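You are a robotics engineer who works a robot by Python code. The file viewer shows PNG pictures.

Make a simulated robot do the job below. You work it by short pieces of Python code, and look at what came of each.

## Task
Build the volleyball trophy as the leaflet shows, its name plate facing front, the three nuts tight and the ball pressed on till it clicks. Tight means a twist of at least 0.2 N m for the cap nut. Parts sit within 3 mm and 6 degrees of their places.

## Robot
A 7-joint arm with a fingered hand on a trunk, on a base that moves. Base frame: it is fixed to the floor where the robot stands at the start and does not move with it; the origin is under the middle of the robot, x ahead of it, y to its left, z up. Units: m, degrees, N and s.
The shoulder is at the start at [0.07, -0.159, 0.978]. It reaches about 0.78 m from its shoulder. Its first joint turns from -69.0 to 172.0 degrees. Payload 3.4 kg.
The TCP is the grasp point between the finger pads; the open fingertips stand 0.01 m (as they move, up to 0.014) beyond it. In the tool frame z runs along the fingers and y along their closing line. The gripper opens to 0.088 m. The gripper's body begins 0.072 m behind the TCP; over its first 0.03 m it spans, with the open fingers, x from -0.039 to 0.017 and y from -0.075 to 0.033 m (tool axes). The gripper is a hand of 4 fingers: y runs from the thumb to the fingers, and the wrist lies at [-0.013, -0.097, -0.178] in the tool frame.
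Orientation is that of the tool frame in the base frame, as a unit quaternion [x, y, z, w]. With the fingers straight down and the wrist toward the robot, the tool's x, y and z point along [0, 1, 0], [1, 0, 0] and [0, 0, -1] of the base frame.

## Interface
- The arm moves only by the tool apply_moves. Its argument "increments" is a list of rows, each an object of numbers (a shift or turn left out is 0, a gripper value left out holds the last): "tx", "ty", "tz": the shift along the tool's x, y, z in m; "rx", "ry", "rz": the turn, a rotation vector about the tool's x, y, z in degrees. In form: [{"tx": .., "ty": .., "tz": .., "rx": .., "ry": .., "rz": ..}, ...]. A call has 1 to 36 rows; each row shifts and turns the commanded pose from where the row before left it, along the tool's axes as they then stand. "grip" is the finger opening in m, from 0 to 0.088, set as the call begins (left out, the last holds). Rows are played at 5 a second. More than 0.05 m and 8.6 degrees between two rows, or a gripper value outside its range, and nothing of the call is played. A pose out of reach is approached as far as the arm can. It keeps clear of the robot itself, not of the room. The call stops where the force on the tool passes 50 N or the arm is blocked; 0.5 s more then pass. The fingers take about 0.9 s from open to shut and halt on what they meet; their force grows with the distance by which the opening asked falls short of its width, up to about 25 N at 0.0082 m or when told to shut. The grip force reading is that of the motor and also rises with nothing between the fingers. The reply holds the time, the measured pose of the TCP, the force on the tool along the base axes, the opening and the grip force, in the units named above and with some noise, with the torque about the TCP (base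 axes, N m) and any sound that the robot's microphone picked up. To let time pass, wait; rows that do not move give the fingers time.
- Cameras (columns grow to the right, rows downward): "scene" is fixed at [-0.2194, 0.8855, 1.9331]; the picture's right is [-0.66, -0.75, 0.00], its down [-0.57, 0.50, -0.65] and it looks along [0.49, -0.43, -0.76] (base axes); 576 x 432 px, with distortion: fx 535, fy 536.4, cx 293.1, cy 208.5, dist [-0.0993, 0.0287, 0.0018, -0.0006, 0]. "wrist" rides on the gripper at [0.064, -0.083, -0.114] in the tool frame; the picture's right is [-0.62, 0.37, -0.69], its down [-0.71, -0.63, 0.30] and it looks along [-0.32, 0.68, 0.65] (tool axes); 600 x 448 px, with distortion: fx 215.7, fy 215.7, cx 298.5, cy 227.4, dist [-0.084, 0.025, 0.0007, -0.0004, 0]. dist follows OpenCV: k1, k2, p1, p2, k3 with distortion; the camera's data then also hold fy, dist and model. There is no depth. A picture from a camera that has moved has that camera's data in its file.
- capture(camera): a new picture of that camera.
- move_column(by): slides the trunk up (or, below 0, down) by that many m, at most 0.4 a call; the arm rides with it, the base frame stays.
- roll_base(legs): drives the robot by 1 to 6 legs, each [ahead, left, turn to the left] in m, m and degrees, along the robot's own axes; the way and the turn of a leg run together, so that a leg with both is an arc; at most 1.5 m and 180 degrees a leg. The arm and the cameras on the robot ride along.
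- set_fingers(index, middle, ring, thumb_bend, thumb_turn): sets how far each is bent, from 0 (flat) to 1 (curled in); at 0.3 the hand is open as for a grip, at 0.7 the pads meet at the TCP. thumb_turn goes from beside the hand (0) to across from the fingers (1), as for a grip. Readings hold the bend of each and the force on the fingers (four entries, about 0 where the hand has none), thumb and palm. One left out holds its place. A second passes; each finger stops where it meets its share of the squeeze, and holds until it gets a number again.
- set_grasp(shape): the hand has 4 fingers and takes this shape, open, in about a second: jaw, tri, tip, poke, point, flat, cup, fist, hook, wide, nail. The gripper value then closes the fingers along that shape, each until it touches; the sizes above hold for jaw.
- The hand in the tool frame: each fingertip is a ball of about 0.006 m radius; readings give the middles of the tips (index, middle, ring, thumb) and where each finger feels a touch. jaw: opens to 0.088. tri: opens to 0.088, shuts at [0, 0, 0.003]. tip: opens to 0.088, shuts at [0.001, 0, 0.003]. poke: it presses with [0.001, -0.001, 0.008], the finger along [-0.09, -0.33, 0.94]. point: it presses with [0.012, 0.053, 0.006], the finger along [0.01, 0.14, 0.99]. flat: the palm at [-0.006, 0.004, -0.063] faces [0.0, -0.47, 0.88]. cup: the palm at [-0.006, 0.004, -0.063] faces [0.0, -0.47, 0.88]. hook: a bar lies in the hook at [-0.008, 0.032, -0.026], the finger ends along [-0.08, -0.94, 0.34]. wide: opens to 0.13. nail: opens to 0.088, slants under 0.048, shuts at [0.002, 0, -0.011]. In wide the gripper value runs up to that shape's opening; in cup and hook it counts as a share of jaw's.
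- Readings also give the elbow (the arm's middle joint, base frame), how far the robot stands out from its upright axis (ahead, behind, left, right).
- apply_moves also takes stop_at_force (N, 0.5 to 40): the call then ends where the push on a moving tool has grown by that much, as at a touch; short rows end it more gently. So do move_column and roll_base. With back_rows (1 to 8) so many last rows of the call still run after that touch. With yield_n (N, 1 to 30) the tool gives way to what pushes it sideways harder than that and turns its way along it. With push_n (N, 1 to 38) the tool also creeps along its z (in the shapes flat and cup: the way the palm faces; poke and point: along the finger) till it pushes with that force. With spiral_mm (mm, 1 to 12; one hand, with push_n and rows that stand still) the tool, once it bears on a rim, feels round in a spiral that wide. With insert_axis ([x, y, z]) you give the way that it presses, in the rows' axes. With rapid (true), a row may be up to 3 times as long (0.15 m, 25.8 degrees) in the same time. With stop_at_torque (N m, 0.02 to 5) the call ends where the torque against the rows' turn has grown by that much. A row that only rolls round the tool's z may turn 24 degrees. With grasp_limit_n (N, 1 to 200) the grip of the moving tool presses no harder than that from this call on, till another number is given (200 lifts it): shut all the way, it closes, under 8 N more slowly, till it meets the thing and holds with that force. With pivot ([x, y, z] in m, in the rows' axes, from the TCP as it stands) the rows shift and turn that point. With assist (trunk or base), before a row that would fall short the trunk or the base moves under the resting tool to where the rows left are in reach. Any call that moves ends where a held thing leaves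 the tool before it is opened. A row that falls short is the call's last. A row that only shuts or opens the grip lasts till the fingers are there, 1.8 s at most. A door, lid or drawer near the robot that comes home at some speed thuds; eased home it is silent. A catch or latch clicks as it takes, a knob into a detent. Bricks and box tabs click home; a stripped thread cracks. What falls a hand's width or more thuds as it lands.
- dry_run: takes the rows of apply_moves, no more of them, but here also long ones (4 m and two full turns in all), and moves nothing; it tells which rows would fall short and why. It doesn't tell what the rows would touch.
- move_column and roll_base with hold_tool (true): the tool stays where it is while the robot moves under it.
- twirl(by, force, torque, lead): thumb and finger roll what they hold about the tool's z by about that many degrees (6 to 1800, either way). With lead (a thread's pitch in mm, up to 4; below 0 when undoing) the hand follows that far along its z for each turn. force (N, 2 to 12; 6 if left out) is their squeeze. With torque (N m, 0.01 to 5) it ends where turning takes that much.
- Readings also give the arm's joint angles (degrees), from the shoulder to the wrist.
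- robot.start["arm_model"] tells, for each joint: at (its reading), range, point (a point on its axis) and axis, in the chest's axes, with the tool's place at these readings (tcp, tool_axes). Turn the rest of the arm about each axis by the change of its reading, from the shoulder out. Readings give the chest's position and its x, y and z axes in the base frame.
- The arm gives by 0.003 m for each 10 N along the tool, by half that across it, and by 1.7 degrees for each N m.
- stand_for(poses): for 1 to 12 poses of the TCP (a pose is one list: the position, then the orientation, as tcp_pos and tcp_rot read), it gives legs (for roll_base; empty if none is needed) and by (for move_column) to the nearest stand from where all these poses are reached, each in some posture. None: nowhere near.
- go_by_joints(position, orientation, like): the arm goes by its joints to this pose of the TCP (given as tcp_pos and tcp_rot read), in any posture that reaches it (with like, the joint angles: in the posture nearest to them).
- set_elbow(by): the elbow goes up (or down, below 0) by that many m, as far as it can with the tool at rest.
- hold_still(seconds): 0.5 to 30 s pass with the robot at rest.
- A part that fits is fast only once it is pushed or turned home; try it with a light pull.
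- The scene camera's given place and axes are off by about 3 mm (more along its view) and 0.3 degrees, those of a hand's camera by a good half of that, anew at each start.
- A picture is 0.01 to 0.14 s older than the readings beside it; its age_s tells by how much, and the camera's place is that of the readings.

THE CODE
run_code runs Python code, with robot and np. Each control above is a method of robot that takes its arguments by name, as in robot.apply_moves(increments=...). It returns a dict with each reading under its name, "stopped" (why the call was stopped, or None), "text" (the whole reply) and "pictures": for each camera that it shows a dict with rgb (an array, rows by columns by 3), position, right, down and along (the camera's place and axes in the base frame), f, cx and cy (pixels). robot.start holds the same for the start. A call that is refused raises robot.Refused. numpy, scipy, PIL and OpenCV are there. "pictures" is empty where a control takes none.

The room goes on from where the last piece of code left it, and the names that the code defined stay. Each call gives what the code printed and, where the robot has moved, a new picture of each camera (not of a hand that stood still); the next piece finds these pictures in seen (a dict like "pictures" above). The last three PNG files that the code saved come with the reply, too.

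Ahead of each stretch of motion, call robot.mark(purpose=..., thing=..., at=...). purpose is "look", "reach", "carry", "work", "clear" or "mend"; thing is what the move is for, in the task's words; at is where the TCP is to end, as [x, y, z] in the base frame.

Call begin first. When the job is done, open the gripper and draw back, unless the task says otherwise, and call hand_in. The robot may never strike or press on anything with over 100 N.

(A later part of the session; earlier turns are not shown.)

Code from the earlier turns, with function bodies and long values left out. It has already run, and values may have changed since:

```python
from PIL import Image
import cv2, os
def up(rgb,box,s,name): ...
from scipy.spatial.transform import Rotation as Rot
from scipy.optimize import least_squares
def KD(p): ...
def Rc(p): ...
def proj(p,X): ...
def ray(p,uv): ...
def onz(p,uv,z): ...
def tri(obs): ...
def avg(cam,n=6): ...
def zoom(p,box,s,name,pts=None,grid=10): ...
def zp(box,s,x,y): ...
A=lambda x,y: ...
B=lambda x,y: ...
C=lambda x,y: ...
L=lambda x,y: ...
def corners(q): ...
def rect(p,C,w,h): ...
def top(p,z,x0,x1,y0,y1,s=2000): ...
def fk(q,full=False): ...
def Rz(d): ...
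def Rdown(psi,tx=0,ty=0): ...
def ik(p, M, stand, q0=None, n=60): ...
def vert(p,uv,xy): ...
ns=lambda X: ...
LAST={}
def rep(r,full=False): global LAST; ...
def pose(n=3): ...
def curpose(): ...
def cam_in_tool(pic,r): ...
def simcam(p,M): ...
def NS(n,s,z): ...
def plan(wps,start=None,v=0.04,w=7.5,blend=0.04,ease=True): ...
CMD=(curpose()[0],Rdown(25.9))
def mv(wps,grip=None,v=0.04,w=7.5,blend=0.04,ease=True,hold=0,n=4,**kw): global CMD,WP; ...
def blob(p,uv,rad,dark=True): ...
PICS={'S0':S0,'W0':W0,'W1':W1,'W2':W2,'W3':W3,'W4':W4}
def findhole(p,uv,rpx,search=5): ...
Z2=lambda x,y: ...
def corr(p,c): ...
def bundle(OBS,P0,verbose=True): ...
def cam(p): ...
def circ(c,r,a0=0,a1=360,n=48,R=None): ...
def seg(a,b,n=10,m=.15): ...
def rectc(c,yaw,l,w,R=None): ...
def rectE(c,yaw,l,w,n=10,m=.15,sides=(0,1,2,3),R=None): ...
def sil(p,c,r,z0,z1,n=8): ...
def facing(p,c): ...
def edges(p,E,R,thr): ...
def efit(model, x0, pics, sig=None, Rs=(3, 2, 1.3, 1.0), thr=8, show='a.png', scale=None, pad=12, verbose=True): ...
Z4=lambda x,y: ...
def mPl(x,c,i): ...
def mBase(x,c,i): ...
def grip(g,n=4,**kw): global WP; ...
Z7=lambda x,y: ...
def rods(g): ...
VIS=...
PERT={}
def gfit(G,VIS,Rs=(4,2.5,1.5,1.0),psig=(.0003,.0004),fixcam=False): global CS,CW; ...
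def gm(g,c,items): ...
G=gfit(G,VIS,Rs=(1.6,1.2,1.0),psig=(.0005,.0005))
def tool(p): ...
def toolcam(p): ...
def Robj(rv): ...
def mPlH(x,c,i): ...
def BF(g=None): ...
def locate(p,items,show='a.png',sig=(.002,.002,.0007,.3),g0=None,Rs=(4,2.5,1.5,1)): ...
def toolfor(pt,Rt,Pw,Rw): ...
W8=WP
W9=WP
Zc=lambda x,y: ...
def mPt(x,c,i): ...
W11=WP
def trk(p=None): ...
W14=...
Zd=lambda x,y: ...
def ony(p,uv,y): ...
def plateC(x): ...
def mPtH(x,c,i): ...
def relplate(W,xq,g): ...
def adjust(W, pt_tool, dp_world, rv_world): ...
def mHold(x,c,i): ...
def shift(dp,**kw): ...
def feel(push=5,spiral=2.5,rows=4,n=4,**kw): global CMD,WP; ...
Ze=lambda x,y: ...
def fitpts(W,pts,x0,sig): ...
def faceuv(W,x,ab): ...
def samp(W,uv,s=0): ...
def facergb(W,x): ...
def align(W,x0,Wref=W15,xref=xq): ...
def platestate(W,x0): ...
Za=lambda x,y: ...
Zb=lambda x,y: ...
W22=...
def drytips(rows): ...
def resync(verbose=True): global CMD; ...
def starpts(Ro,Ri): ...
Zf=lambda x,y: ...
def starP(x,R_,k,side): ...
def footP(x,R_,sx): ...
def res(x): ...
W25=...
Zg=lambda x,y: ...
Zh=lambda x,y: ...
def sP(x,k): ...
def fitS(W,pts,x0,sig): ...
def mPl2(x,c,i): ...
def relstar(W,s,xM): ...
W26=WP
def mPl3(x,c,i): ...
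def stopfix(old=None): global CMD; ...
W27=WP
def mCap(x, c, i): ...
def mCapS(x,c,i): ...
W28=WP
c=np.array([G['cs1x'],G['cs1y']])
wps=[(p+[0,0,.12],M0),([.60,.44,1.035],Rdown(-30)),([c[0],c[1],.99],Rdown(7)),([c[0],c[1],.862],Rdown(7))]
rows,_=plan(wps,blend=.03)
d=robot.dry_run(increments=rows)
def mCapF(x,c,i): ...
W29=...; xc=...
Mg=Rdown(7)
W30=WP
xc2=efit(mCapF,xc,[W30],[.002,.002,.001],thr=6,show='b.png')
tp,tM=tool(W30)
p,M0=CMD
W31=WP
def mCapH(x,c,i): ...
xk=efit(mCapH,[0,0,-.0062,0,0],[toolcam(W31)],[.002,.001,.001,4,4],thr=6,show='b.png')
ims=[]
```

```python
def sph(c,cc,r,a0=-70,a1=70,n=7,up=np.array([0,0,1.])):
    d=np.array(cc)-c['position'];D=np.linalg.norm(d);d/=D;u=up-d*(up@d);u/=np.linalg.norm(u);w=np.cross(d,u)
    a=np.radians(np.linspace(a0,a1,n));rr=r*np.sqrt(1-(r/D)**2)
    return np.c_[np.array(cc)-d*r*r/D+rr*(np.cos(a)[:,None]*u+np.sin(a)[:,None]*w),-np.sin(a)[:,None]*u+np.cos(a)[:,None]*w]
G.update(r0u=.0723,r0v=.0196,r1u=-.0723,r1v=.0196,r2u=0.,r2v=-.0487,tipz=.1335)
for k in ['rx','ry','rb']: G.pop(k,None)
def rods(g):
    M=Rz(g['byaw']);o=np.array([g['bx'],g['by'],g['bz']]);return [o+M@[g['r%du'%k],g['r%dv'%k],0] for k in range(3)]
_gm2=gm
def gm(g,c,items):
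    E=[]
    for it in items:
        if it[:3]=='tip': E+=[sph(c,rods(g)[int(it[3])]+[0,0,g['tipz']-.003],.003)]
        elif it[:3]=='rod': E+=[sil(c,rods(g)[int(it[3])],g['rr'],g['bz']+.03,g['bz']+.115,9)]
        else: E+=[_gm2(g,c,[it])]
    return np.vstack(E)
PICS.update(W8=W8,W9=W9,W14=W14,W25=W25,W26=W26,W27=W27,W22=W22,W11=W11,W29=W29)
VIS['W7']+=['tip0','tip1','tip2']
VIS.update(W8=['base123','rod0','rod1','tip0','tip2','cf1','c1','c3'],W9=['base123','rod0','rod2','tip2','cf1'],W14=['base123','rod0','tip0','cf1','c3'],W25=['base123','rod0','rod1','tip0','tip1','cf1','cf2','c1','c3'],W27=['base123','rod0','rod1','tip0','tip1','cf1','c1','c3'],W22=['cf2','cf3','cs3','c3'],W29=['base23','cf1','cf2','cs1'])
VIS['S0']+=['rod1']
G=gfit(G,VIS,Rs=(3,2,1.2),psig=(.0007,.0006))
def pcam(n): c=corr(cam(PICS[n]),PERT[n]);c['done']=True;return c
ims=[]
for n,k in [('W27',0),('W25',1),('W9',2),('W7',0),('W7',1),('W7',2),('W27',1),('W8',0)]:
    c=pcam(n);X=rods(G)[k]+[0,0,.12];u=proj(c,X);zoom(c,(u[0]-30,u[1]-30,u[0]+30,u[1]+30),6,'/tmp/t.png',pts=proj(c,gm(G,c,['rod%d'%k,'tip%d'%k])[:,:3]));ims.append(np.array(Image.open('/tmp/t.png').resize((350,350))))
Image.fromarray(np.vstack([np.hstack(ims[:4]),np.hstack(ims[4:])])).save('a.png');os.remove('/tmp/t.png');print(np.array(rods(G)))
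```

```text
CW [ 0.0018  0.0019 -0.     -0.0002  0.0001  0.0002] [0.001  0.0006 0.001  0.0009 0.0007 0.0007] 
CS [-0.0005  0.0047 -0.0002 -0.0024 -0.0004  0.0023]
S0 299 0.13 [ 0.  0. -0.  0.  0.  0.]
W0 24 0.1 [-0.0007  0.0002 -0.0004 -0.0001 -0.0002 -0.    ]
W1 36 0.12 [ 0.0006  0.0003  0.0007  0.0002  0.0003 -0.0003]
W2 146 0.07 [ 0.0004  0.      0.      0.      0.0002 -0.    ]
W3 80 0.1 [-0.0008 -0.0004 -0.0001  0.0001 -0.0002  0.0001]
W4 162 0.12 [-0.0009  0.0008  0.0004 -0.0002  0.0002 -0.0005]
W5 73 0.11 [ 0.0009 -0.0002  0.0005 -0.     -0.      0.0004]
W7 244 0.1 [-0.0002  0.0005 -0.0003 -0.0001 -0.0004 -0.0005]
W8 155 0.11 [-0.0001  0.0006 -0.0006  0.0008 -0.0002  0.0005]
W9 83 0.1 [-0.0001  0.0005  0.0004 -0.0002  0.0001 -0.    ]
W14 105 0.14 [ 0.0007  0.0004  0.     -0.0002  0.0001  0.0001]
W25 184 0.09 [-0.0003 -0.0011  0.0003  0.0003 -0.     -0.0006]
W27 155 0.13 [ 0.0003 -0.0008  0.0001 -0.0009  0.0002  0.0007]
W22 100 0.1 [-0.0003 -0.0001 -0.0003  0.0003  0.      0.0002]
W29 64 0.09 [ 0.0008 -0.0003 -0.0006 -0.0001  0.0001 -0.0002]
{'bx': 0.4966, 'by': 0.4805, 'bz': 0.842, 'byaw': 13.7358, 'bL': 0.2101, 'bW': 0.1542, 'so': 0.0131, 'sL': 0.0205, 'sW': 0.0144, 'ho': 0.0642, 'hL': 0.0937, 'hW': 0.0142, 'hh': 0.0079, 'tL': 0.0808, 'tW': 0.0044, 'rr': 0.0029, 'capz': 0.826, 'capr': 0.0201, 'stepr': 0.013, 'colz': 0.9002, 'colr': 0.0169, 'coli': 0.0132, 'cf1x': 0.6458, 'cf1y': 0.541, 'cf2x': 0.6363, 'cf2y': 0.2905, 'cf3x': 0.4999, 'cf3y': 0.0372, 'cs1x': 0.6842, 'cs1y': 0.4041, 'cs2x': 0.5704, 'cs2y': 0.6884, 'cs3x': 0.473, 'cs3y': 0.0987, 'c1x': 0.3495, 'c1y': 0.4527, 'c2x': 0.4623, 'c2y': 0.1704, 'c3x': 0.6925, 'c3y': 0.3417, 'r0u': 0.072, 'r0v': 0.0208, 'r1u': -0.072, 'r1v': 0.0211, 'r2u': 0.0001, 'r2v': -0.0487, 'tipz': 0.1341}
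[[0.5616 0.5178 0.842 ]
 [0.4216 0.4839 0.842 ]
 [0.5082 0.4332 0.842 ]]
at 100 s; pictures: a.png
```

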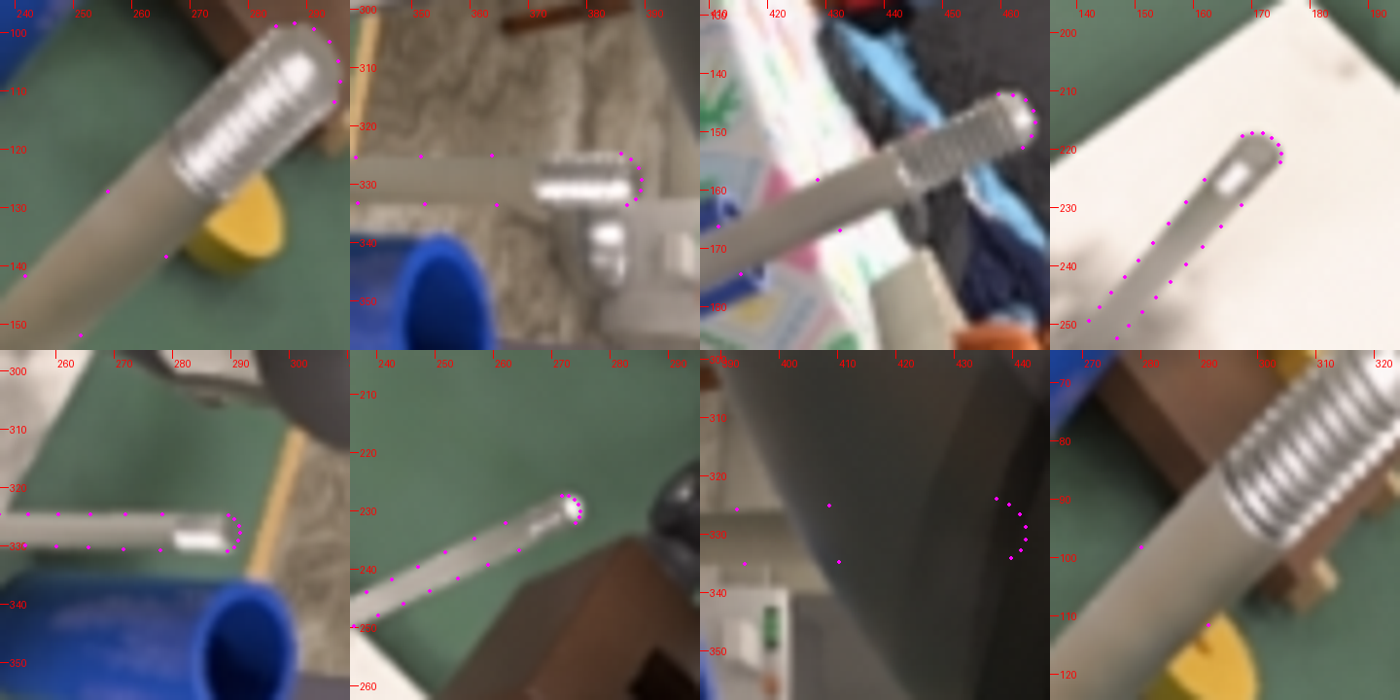

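```python
G.update(r0v=.021,r1v=.021,r2u=0.)
RT=G['bz']+G['tipz']
def maskpoly(extra=()):
    m=np.zeros((448,600),np.uint8)
    cv2.fillPoly(m,[np.array([[246,300],[256,280],[290,262],[280,235],[290,208],[355,185],[380,185],[480,255],[600,220],[600,448],[435,448],[425,365],[385,305],[320,330],[262,325]],np.int32)],1)
    for e in extra: cv2.fillConvexPoly(m,cv2.convexHull(np.array(e).astype(np.int32)),1)
    return cv2.dilate(m,np.ones((5,5),np.uint8))
def reloc(W,fn,mask=None,Rs=(3.5,2.2,1.4,1.0),sig=(.0012,.0012,.0009,.001,.001,.001),show='a.png',thr=10,box=None,x0=None):
    # camera pose correction (world axes) from known things; returns corrected tool pose and camera
    c0=cam(W);mask=maskpoly() if mask is None else mask;sig=np.array(sig);y=np.zeros(6) if x0 is None else np.array(x0)/sig
    def cc(y):
        x=y*sig;c=dict(c0);c['position']=c0['position']+x[:3];c['right'],c['down'],c['along']=(Rot.from_rotvec(x[3:]).as_matrix()@Rc(c0)).T;c['done']=True;return c
    edges(c0,circ([.5,.3,.8],.01),1,1);E=fn(c0)
    for R in Rs:
        u,nn,ok=edges(cc(y),E,R,thr);ok&=mask[np.clip(u[:,1],0,447).astype(int),np.clip(u[:,0],0,599).astype(int)]==0
        def res(y):
            e=((proj(cc(y),E[:,:3])-u)*nn).sum(1)[ok]/.45;k=max(.7,R*.8);return np.r_[np.sign(e)*k*np.sqrt(np.log1p((e/k)**2)),y]
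        r=least_squares(res,y);y=r.x
    c=cc(y);x=y*sig;sd=np.sqrt(np.diag(np.linalg.inv(r.jac.T@r.jac)))*sig
    print('  reloc',x,'sd',sd[:3],'n',ok.sum(),'/',len(ok),'med %.2f'%(np.median(np.abs(r.fun[:-6]))*.45))
    tp,tM=tool(W);dR=Rot.from_rotvec(x[3:]).as_matrix()
    if show:
        uv=proj(c,E[:,:3])[ok];b=box or (max(0,uv[:,0].min()-10),max(0,uv[:,1].min()-10),min(600,uv[:,0].max()+10),min(448,uv[:,1].max()+10))
        zoom(W,b,min(8,900/max(b[2]-b[0],b[3]-b[1])),show,pts=uv,grid=20)
    return c['position']+dR@(tp-c0['position']),dR@tM,c
def hull(W,pts): return proj(toolcam(W),np.array(pts)[:,:3])
def capmask(W,xk,r=.021): return maskpoly([hull(W,np.vstack([circ(xk[:3]+[0,0,dz],r) for dz in (.003,.016)]))])
def overrod(W,k,pt,Rt,fn,mask,**kw):
    tp,tM,c=reloc(W,fn,mask,**kw);e=tp+tM@pt-(rods(G)[k]+[0,0,G['tipz']]);ax=tM@Rt[:,2]
    rv=np.degrees(np.cross([0,0,1.],ax));print('  rel rod tip',e,'tilt',rv);return e,rv
p,M0=CMD;R2=rods(G)[2]
wps=[(p+[0,0,.12],M0),([.62,.415,1.015],M0),([R2[0],R2[1],1.012],Rdown(7)),([R2[0],R2[1],.997],Rdown(7))]
rows,_=plan(wps,blend=.025,v=.035);d=robot.dry_run(increments=rows);print(len(rows),d['text'])
if 'every row' in d['text']:
    robot.mark(purpose='carry',thing='lower cap',at=[float(R2[0]),float(R2[1]),0.92])
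    mv(wps,blend=.025,v=.035);W32=WP;trk();print(LAST['fingertips'],LAST['finger forces'])
    xk=efit(mCapH,xk,[toolcam(W32)],[.002,.001,.0007,4,4],thr=6,show='b.png')
    Rk=Robj([xk[3],xk[4],0]);pk=xk[:3]-Rk[:,2]*.016
    e,rv=overrod(W32,2,pk,Rk,lambda c:gm(G,c,['base23','rod0','rod2','tip0','cf1','cf2','c3']),capmask(W32,xk))
```

```text
12 every row is in reach
fingertips at the last pose, as now bent (base frame): [[0.529, 0.443, 0.994], [0.53, 0.428, 0.994], [0.506, 0.411, 1.051], [0.485, 0.43, 0.995]]
t 102.8 p [0.5082 0.4324 0.9974] psi 7.1 z [-0.002  0.004 -1.   ] F [-0.5, 0.3, 0.9] T [-0.05, 0.04, -0.02] w 0.0314 ff 12.1 q [145.  32.  33. 115. -97. -52.  94.] STOP: None
   >> touch: [[0.0049, 0.0187, 0.002], [-0.0068, 0.0171, 0.0038], -, [-0.0013, -0.0188, 0.0021]]
   >> joints allow a turn about the tool's z of: [170.0, -220.0]
  tracking err [-0.0001  0.0006 -0.0009] [0.1615 0.0859 0.0983]
[[0.0071, 0.0223, 0.0021], [-0.008, 0.0201, 0.0029], [-0.0215, -0.0036, -0.0553], [-0.0004, -0.0231, 0.0033]] [4.7, 5.3, 0.0, 0.0, 9.7, 0.0]
fit [-0.0001 -0.0002 -0.006  -0.2757  0.4873] 
  sd [0.0003 0.0004 0.0005 1.2865 1.0679] n 58 med 0.12
  reloc [-0.0001 -0.0012  0.0003 -0.0012  0.0003 -0.    ] sd [0.0003 0.0002 0.0003] n 89 / 155 med 0.13
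  rel rod tip [-0.0004 -0.0007  0.0103] tilt [ 0.6098 -0.1079  0.    ]
at 103 s; pictures: scene, wrist, b.png, a.png
```

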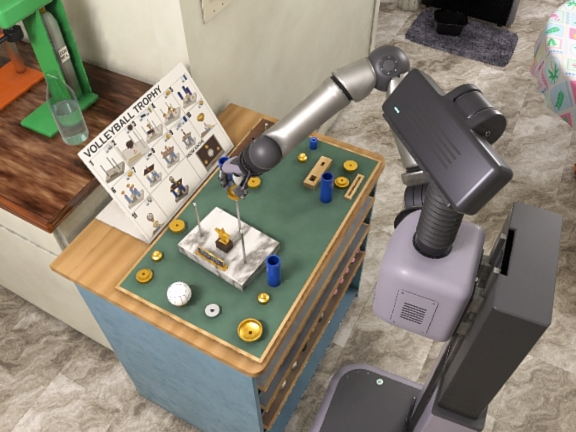

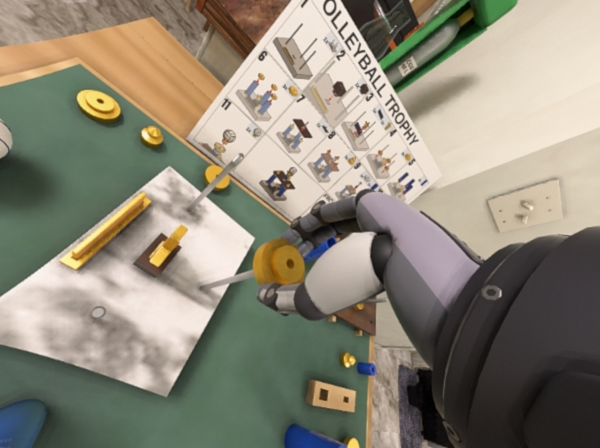

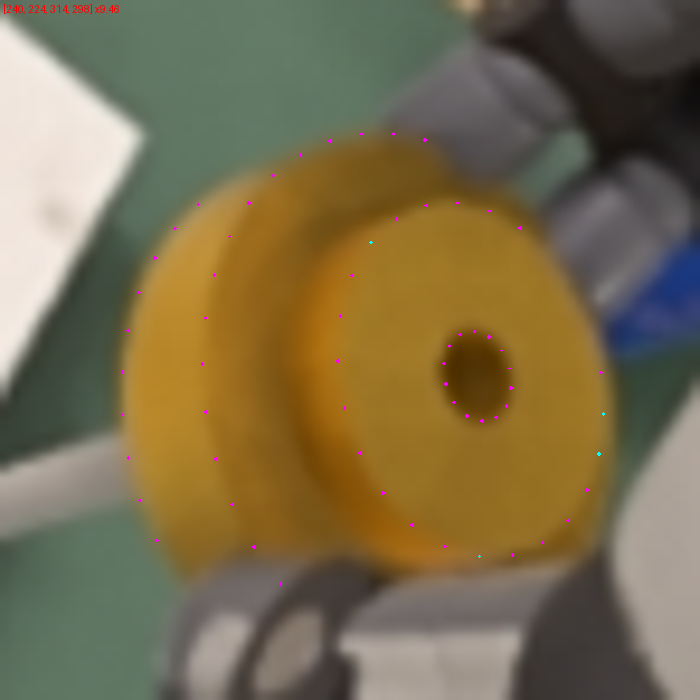

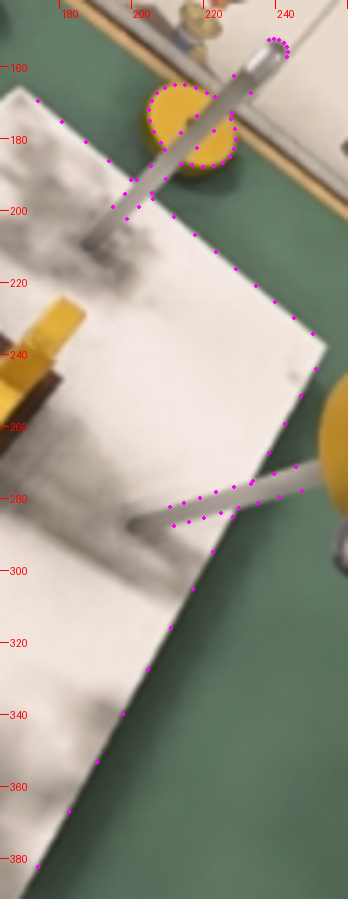

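```python
p1,M1=adjust(W32,pk,np.array([-e[0],-e[1],-.005]),-rv*.7)
zend=p1[2]-(e[2]-.005)-.0645
print(p1,zend)
mv([(p1,M1),([p1[0],p1[1],zend],M1)],v=.005,blend=.001,ease=False,stop_at_force=3);stopfix(M1);W33=WP;print(LAST['finger forces'])
zoom(W33,(200,180,380,330),6,'a.png')
```

```text
[0.5085 0.434  0.992 ] 0.9222433004628577
t 106.3 p [0.5094 0.4328 0.9221] psi 7.1 z [-0.005 -0.009 -1.   ] F [-0.9, -0.1, -0.1] T [-0.01, 0.05, 0.02] w 0.0313 ff 12.5 q [ 135.   28.   30.  116. -110.  -48.  107.] STOP: None
   >> touch: [[0.0049, 0.0188, 0.0023], [-0.0069, 0.0178, 0.0032], -, [-0.0012, -0.019, 0.0037]]
   >> joints allow a turn about the tool's z of: [160.0, -40.0]
[4.8, 5.4, 0.0, 0.0, 9.7, 0.1]
at 106 s; pictures: scene, wrist, a.png
```

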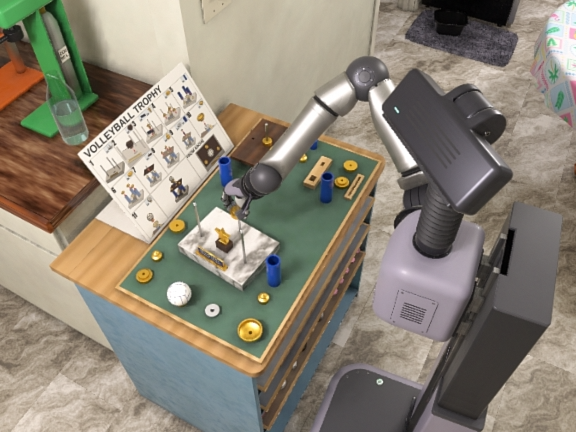

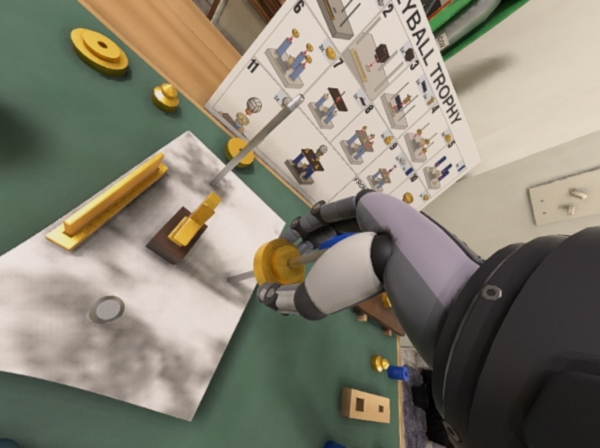

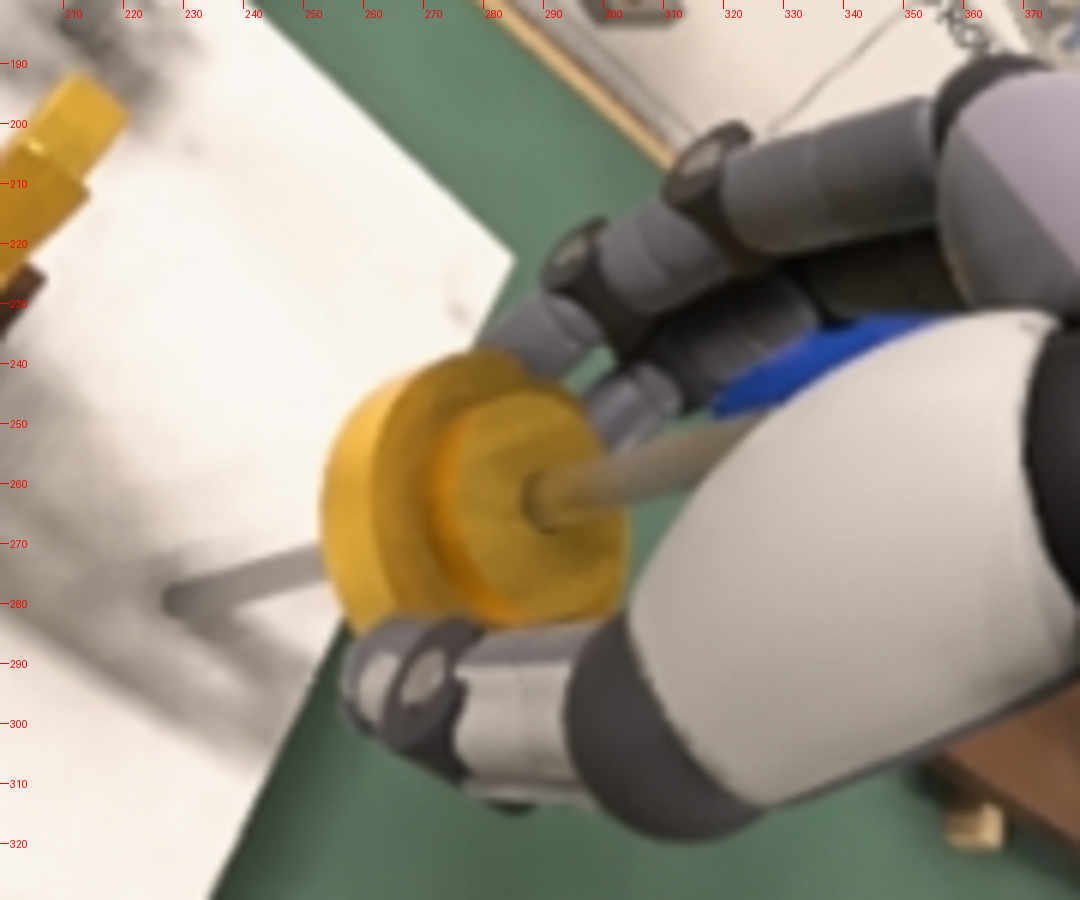

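```python
p,M0=CMD
robot.mark(purpose='clear',thing='lower cap',at=(p+[0,0,.09]).tolist())
r=grip(0.052);W34=WP
zoom(W34,(130,180,330,330),6,'a.png')
c=np.array([G['cs2x'],G['cs2y']])
for ps in (20,30,45):
    wps=[(p+[0,0,.095],M0),([.54,.58,1.02],Rdown(ps-5)),([c[0],c[1],.97],Rdown(ps)),([c[0],c[1],.819],Rdown(ps))]
    rows,_=plan(wps,blend=.03);d=robot.dry_run(increments=rows);print(ps,len(rows),d['text'])
```

```text
t 107.5 p [0.5094 0.4328 0.9222] psi 7.1 z [-0.005 -0.009 -1.   ] F [-0.3, 0.1, 0.5] T [-0.01, 0.01, -0.01] w 0.051 ff 0.1 q [ 135.   28.   30.  116. -110.  -48.  107.] STOP: None
   >> mean force: [0.22, -0.06, -0.33]
   >> joints allow a turn about the tool's z of: [160.0, -40.0]
  tips [[0.0082, 0.0316, 0.0025], [-0.0087, 0.0311, 0.0036], [-0.0202, -0.0054, -0.0479], [0.0002, -0.0321, 0.0034]] [0.0, 0.0, 0.2, 0.1, 0.0, 0.0]
20 15 every row is in reach
fingertips at the last pose, as now bent (base frame): [[0.598, 0.706, 0.816], [0.603, 0.691, 0.816], [0.573, 0.666, 0.867], [0.54, 0.677, 0.816]]
30 15 every row is in reach
fingertips at the last pose, as now bent (base frame): [[0.595, 0.711, 0.816], [0.602, 0.696, 0.816], [0.576, 0.667, 0.867], [0.542, 0.671, 0.816]]
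45 16 every row is in reach
fingertips at the last pose, as now bent (base frame): [[0.588, 0.716, 0.816], [0.598, 0.704, 0.816], [0.581, 0.669, 0.867], [0.547, 0.665, 0.816]]
at 108 s; pictures: scene, wrist, a.png
```

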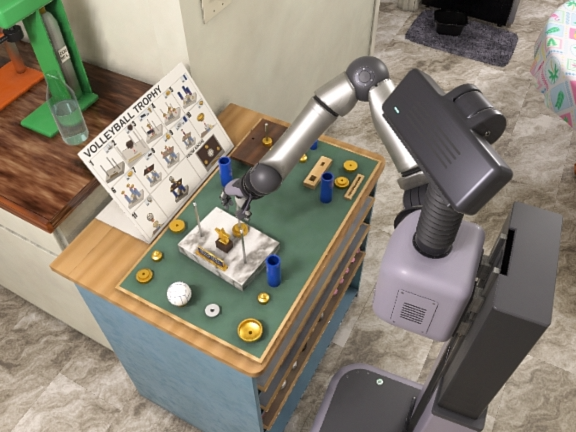

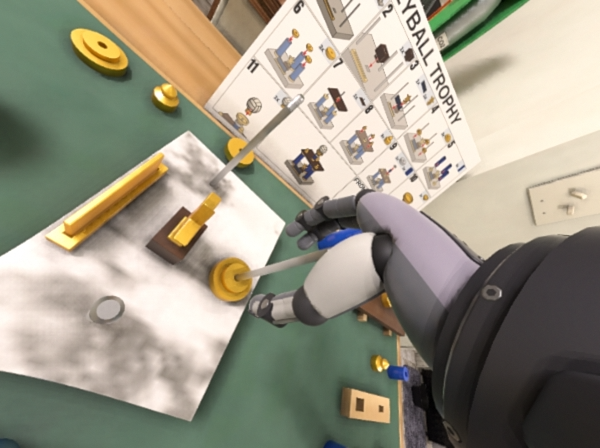

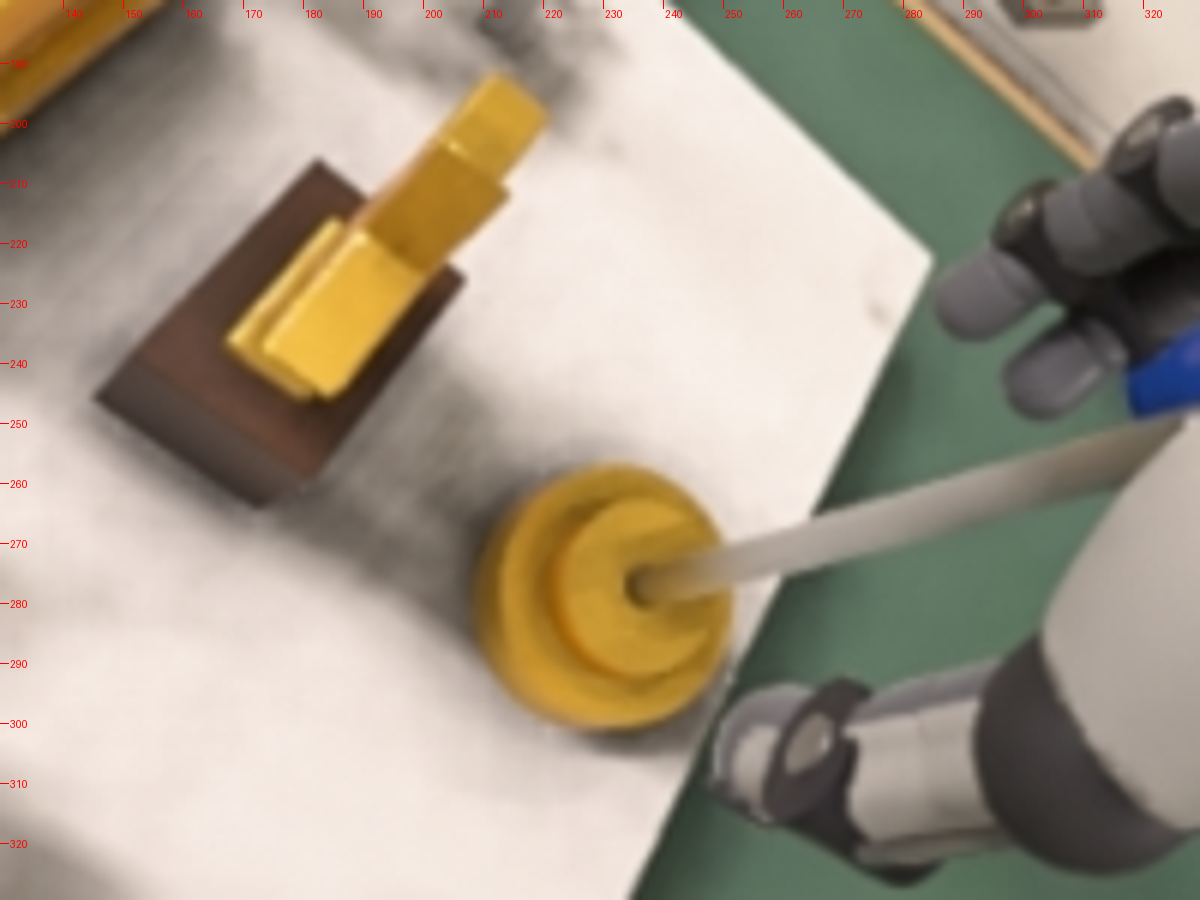

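```python
def links(r=None):
    r=r or LAST;a,B_,ax,pt=fk(np.array(r['joint angles']),True);Cx=np.array(r['chest axes']).T
    return np.array(r['chest position'])+pt@Cx.T
def armclear(extra=(),dz=0):
    P=links();el,wr=P[3],P[5]+[0,0,dz];out=[]
    for X in [x+[0,0,G['tipz']] for x in rods(G)]+list(extra):
        t=np.clip((X-el)@(wr-el)/((wr-el)@(wr-el)),0,1);out.append(np.linalg.norm(el+t*(wr-el)-X))
    print('  elbow',el,'wrist',wr,'axis to tips',np.round(out,3))
robot.mark(purpose='reach',thing='lower cap',at=[float(c[0]),float(c[1]),0.82])
ps=32
wps=[(p+[0,0,.095],M0),([.54,.58,1.02],Rdown(ps-5)),([c[0],c[1],.97],Rdown(ps)),([c[0],c[1],.862],Rdown(ps))]
mv(wps,blend=.03);W35=WP;trk();armclear();armclear(dz=-.043)
xc=efit(mCapF,[c[0],c[1],.826],[W35],[.003,.003,.0007],thr=6,show='b.png',Rs=(5,3,2,1))
```

```text
t 110.8 p [0.5701 0.6881 0.8609] psi 31.8 z [-0.004  0.005 -1.   ] F [-0.5, -0.1, -0.7] T [0.01, -0.06, -0.02] w 0.051 ff 0.1 q [ 95.  -8.  47.  37. -78. -40.  46.] STOP: None
   >> joints allow a turn about the tool's z of: [20.0, -30.0]
  tracking err [ 0.0006 -0.0015 -0.0013] [ 0.2522  0.091  -0.1845]
  elbow [0.342  0.3889 1.1234] wrist [0.495  0.6252 1.0398] axis to tips [0.137 0.107 0.156]
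  elbow [0.342  0.3889 1.1234] wrist [0.495  0.6252 0.9968] axis to tips [0.121 0.085 0.142]
fit [0.5723 0.6887 0.8251] 
  sd [0.0007 0.0001 0.0011] n 57 med 0.14
at 111 s; pictures: scene, wrist, b.png
```

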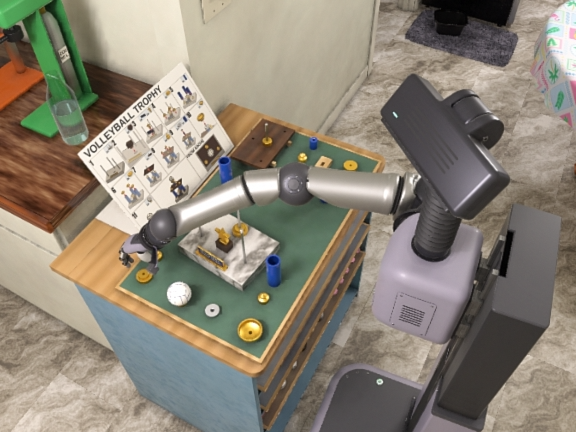

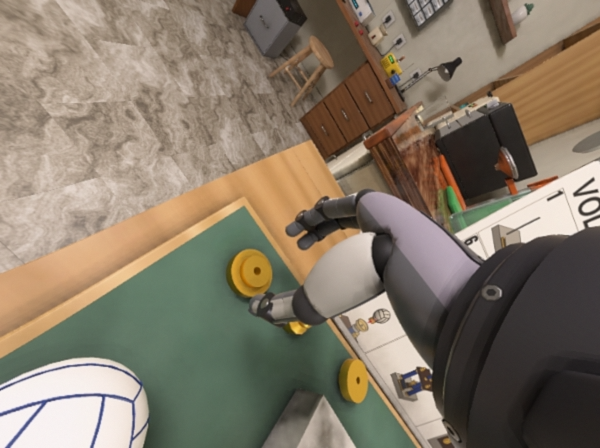

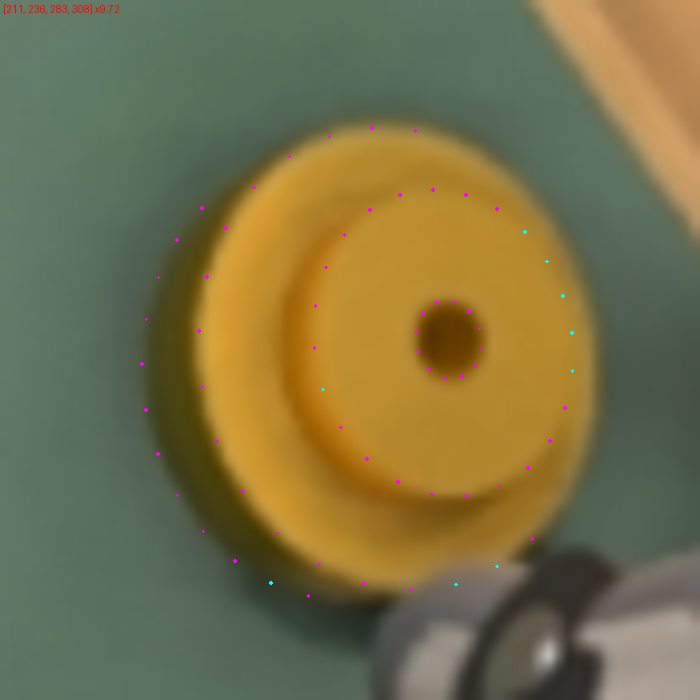

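```python
def downto(W,X,z,off=(0,0),**kw):
    tp,tM=tool(W);p,M0=CMD;d=np.array(X)[:2]-(tp+M0@[off[0],off[1],0])[:2];d=.75*d+.25*(np.array(X)[:2]-(p+M0@[off[0],off[1],0])[:2])
    print('  xy step',d);return mv([([p[0]+d[0],p[1]+d[1],z],M0)],v=kw.pop('v',.013),**kw)
downto(W35,xc,.8212,off=(0,-.0003));trk();print(LAST['finger forces'])
grip(0.0,grasp_limit_n=12);W36=WP
xk=efit(mCapH,[0,0,-.006,0,0],[toolcam(W36)],[.002,.001,.001,4,4],thr=6,show='b.png')
def carry(wps,thing,at,blend=.025,v=.035,purpose='carry',**kw):
    rows,_=plan(wps,blend=blend,v=v);d=robot.dry_run(increments=rows)
    assert 'every row' in d['text'],d['text']
    robot.mark(purpose=purpose,thing=thing,at=[float(a) for a in at])
    mv(wps,blend=blend,v=v,**kw);trk();print('  ',LAST['fingertips'],LAST['finger forces']);return WP
assert min(LAST['finger forces'][:2])>2 and abs(xk[3])<4
p,M0=CMD;R0=rods(G)[0]
W37=carry([(p+[0,0,.06],M0),([.568,.64,1.0],Rdown(25)),([R0[0],R0[1]+.02,1.02],Rdown(15)),([R0[0],R0[1],1.012],Rdown(15)),([R0[0],R0[1],.997],Rdown(15))],'lower cap',[R0[0],R0[1],.917],blend=.02)
xk=efit(mCapH,xk,[toolcam(W37)],[.002,.001,.0007,4,4],thr=6,show='b.png')
Rk=Robj([xk[3],xk[4],0]);pk=xk[:3]-Rk[:,2]*.016
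e,rv=overrod(W37,0,pk,Rk,lambda c:gm(G,c,['base23','slot','rod0','rod2','cf1']),capmask(W37,xk))
```

```text
xy step [0.0016 0.0016]
t 112.6 p [0.5722 0.6894 0.8207] psi 31.8 z [-0.004  0.005 -1.   ] F [0.4, 0.0, -0.1] T [0.02, -0.02, 0.01] w 0.051 ff 0.0 q [ 84. -13.  50.  21. -79. -39.  39.] STOP: None
   >> joints allow a turn about the tool's z of: [0.0, -10.0]
  tracking err [ 0.0013 -0.0006 -0.0015] [ 0.1445  0.198  -0.3527]
[0.0, 0.1, 0.1, 0.0, 0.0, 0.1]
t 114.1 p [0.5723 0.6894 0.8209] psi 31.8 z [-0.003  0.006 -1.   ] F [0.4, 0.2, 0.0] T [0.02, 0.01, -0.03] w 0.0333 ff 8.4 q [ 84. -13.  50.  22. -79. -39.  39.] STOP: None
   >> mean force: [0.05, 0.21, 0.17]
   >> touch: [[0.0048, 0.0181, 0.0033], [-0.0073, 0.0169, 0.0028], -, [0.0, -0.0192, 0.0017]]
   >> joints allow a turn about the tool's z of: [0.0, -10.0]
  tips [[0.0068, 0.0221, 0.0023], [-0.0085, 0.0215, 0.0029], [-0.0214, -0.0062, -0.0492], [0.0006, -0.0229, 0.0023]] [2.8, 3.4, 0.1, 0.0, 6.3, 0.1]
fit [-0.0005  0.0001 -0.0052  0.1726 -1.1584] 
  sd [0.0003 0.0005 0.0007 1.2258 1.1646] n 58 med 0.1
t 117.0 p [0.5609 0.5174 0.9971] psi 15.0 z [ 0.001  0.004 -1.   ] F [0.3, 0.6, -0.5] T [-0.01, -0.04, 0.01] w 0.0308 ff 12.3 q [133.  18.  36.  91. -85. -44.  77.] STOP: None
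   >> touch: [[0.0051, 0.0182, 0.0032], [-0.0072, 0.017, 0.0029], -, [-0.0016, -0.0187, 0.0035]]
   >> joints allow a turn about the tool's z of: [90.0, -120.0]
  tracking err [-0.0001 -0.0012  0.0001] [ 0.3676  0.0203 -0.0004]
   [[0.0067, 0.021, 0.003], [-0.0085, 0.0215, 0.0029], [-0.0208, -0.0029, -0.0562], [0.0003, -0.0232, 0.0029]] [5.1, 5.3, 0.1, 0.0, 9.7, 0.0]
fit [-0.0011 -0.     -0.0049 -0.127  -0.8921] 
  sd [0.0003 0.0005 0.0007 1.2899 1.1557] n 54 med 0.1
  reloc [-0.0002 -0.0005 -0.0001 -0.0005  0.0002 -0.0002] sd [0.0002 0.0003 0.0004] n 84 / 108 med 0.12
  rel rod tip [-0.     -0.0029  0.0097] tilt [-0.4895 -0.3239  0.    ]
at 117 s; pictures: scene, wrist, b.png, a.png
```

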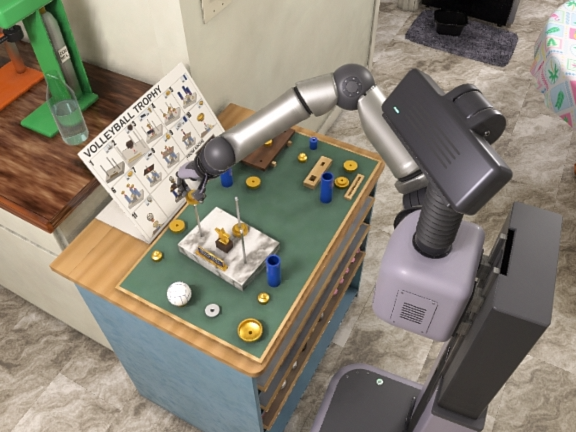

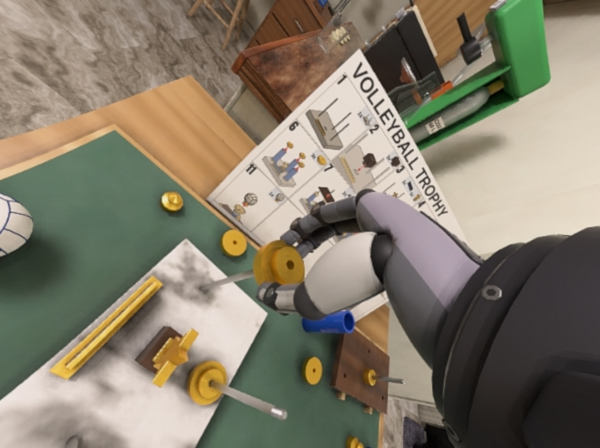

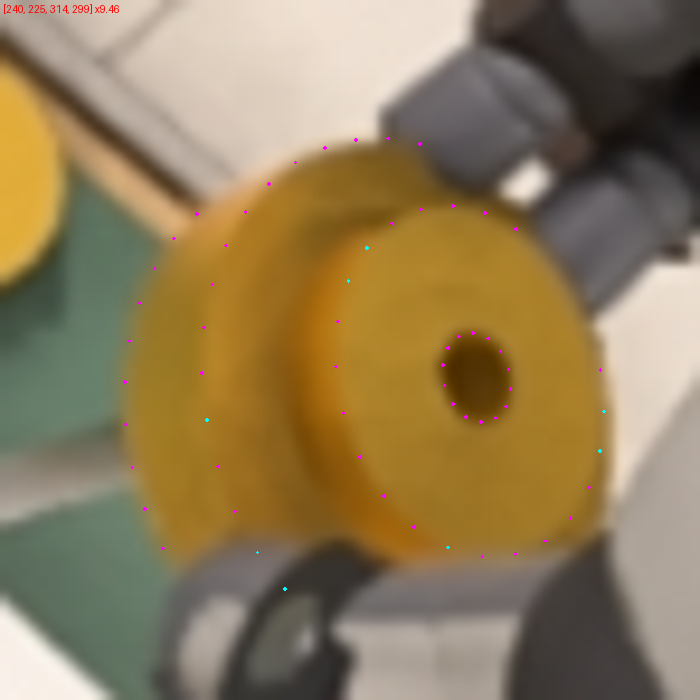

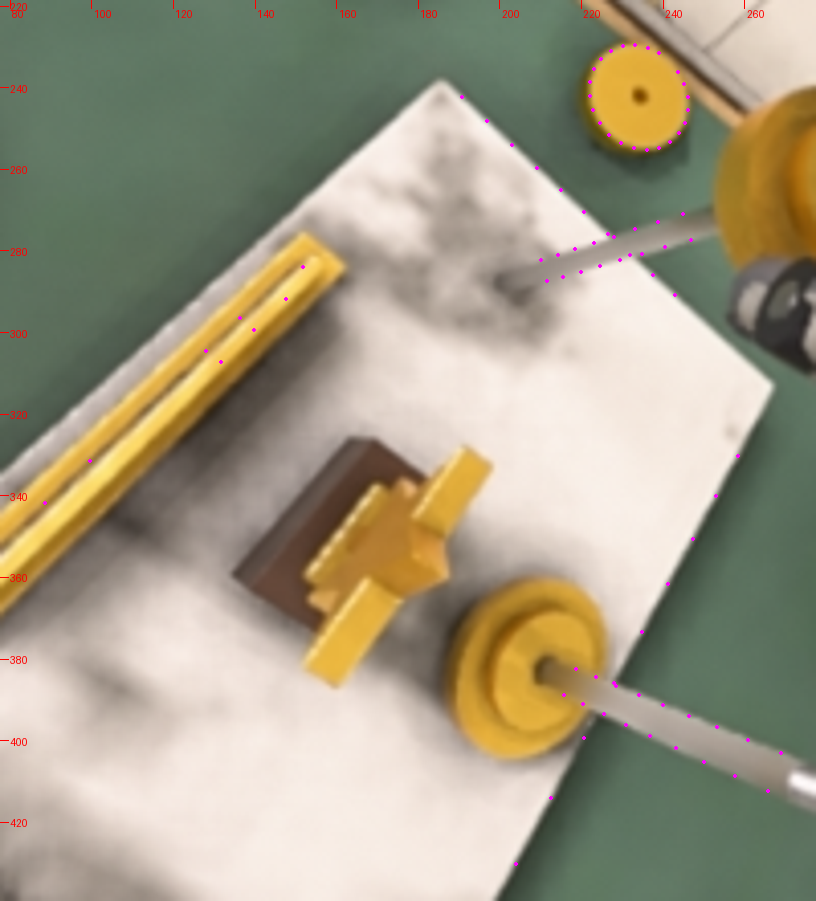

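```python
def thread(W,pk,e,rv,depth,v=.005,force=3):
    p1,M1=adjust(W,pk,np.array([-e[0],-e[1],.004-e[2]]),-rv*.7)
    mv([(p1,M1),(p1+[0,0,-.004-depth],M1)],v=v,blend=.001,ease=False,stop_at_force=force);stopfix(M1)
    print('  ',LAST['finger forces'],'went in',round(p1[2]-.004-tool(WP)[0][2],4));return WP
W38=thread(W37,pk,e,rv,.068)
zoom(W38,(200,180,380,330),6,'a.png')
```

```text
t 120.7 p [0.5624 0.5202 0.9188] psi 14.8 z [-0.002  0.004 -1.   ] F [0.3, -0.7, -0.4] T [0.03, -0.02, 0.03] w 0.0308 ff 12.1 q [125.  14.  32.  91. -96. -38.  90.] STOP: None
   >> touch: [[0.005, 0.0168, 0.0025], [-0.0067, 0.0167, 0.0031], -, [-0.0009, -0.0189, 0.0029]]
   >> joints allow a turn about the tool's z of: [90.0, -30.0]
   [4.8, 5.4, 0.1, 0.0, 10.0, 0.0] went in 0.0681
at 121 s; pictures: scene, wrist, a.png
```

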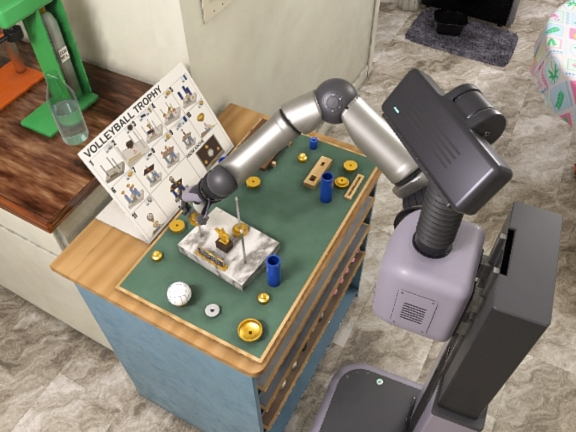

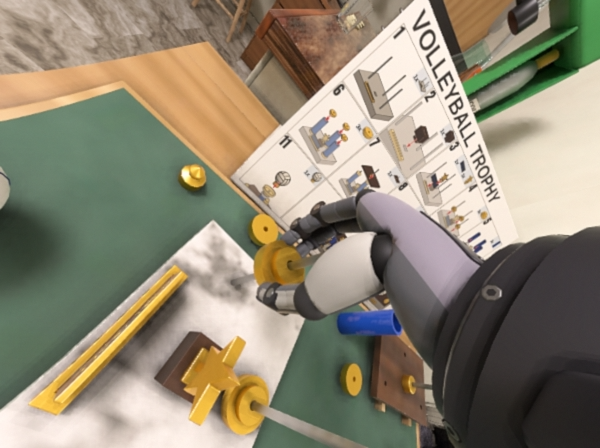

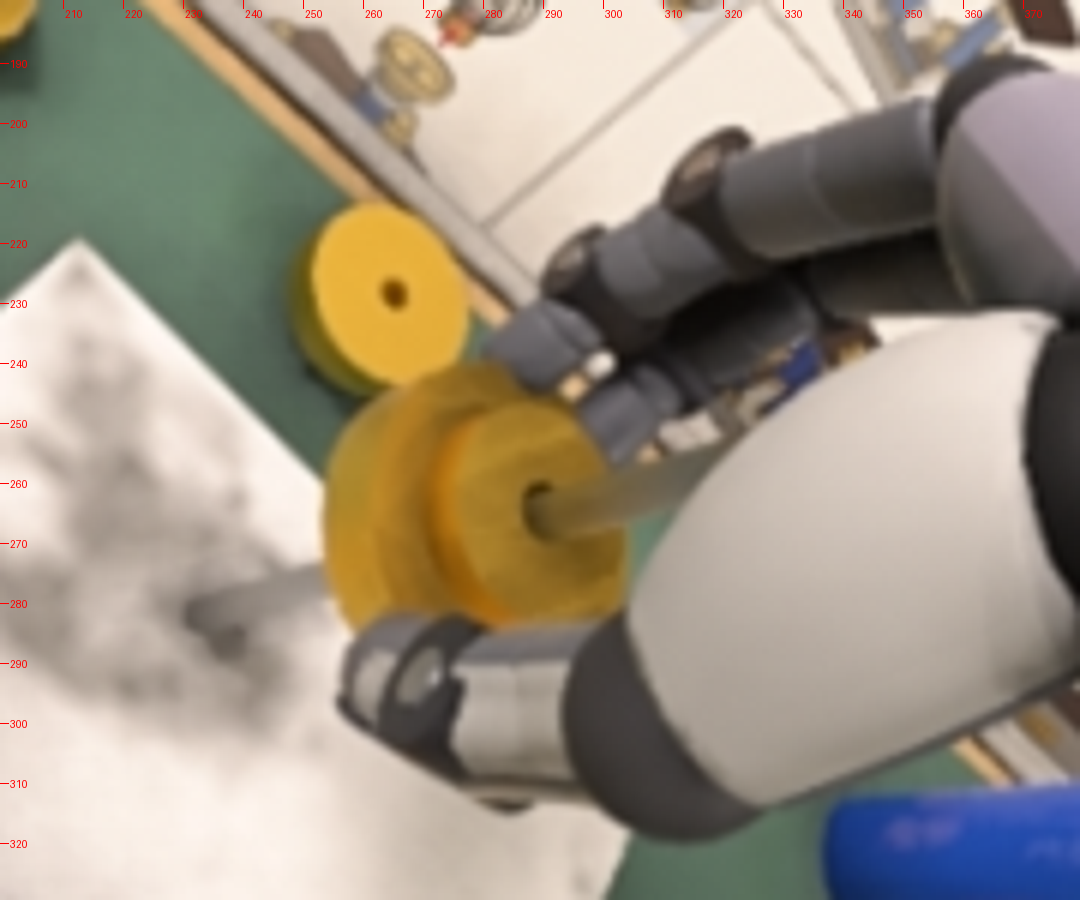

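```python
p,M0=CMD
robot.mark(purpose='clear',thing='lower cap',at=(p+[0,0,.09]).tolist())
r=grip(0.05);W39=WP
zoom(W39,(130,180,330,330),4,'a.png')
c=np.array([G['cs3x'],G['cs3y']]);ps=-35
wps=[(p+[0,0,.10],M0),([.55,.36,1.025],Rdown(0)),([.49,.14,.99],Rdown(ps)),([c[0],c[1],.94],Rdown(ps)),([c[0],c[1],.862],Rdown(ps))]
print(robot.dry_run(increments=plan(wps+[([c[0],c[1],.82],None)],blend=.03)[0])['text'])
W40=carry(wps,'lower cap',[c[0],c[1],.82],blend=.03,v=.04,purpose='reach');armclear()
xc=efit(mCapF,[c[0],c[1],.826],[W40],[.003,.003,.0007],thr=6,show='b.png',Rs=(4,3,2,1))
tp,tM=tool(W40);ft=np.array(LAST['fingertips'])[[0,1,3]]@tM.T+np.r_[xc[:2],0];ft[:,2]=.82
zoom(W40,(150,190,350,390),5,'c.png',pts=np.vstack([proj(cam(W40),circ(f_,.006,n=16)[:,:3]) for f_ in ft]))
```

```text
t 121.9 p [0.5623 0.5206 0.9187] psi 15.0 z [ 0.001  0.004 -1.   ] F [0.9, -0.4, -0.4] T [0.01, -0.04, 0.03] w 0.0495 ff 0.0 q [125.  14.  32.  91. -96. -38.  90.] STOP: None
   >> mean force: [-0.17, -0.18, -0.04]
   >> joints allow a turn about the tool's z of: [90.0, -30.0]
  tips [[0.0081, 0.0317, 0.0034], [-0.0084, 0.0297, 0.0025], [-0.0201, -0.0058, -0.0481], [-0.0005, -0.0322, 0.0032]] [0.1, 0.0, 0.0, 0.0, 0.0, 0.0]
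every row is in reach
fingertips at the last pose, as now bent (base frame): [[0.502, 0.088, 0.816], [0.492, 0.075, 0.816], [0.455, 0.085, 0.867], [0.446, 0.118, 0.817]]
t 127.0 p [0.4735 0.0982 0.8613] psi -35.1 z [ 0.003  0.004 -1.   ] F [0.3, 0.5, 0.2] T [0.02, 0.03, 0.03] w 0.05 ff 0.1 q [ 134.  121.   40.  131. -149.  -89.   79.] STOP: None
   >> joints allow a turn about the tool's z of: [50.0, -240.0]
  tracking err [-0.0008 -0.0007 -0.0004] [ 0.1833 -0.1878 -0.1361]
   [[0.0081, 0.0317, 0.0034], [-0.0084, 0.0297, 0.0025], [-0.021, -0.0054, -0.0468], [-0.0005, -0.0322, 0.0032]] [0.0, 0.1, 0.1, 0.0, 0.0, 0.0]
  elbow [ 0.1597 -0.0448  1.0195] wrist [0.385  0.1425 1.0392] axis to tips [0.42  0.349 0.322]
fit [0.4726 0.0982 0.8261] 
  sd [0.0002 0.0004 0.0007] n 44 med 0.12
at 127 s; pictures: scene, wrist, a.png, b.png, c.png
```

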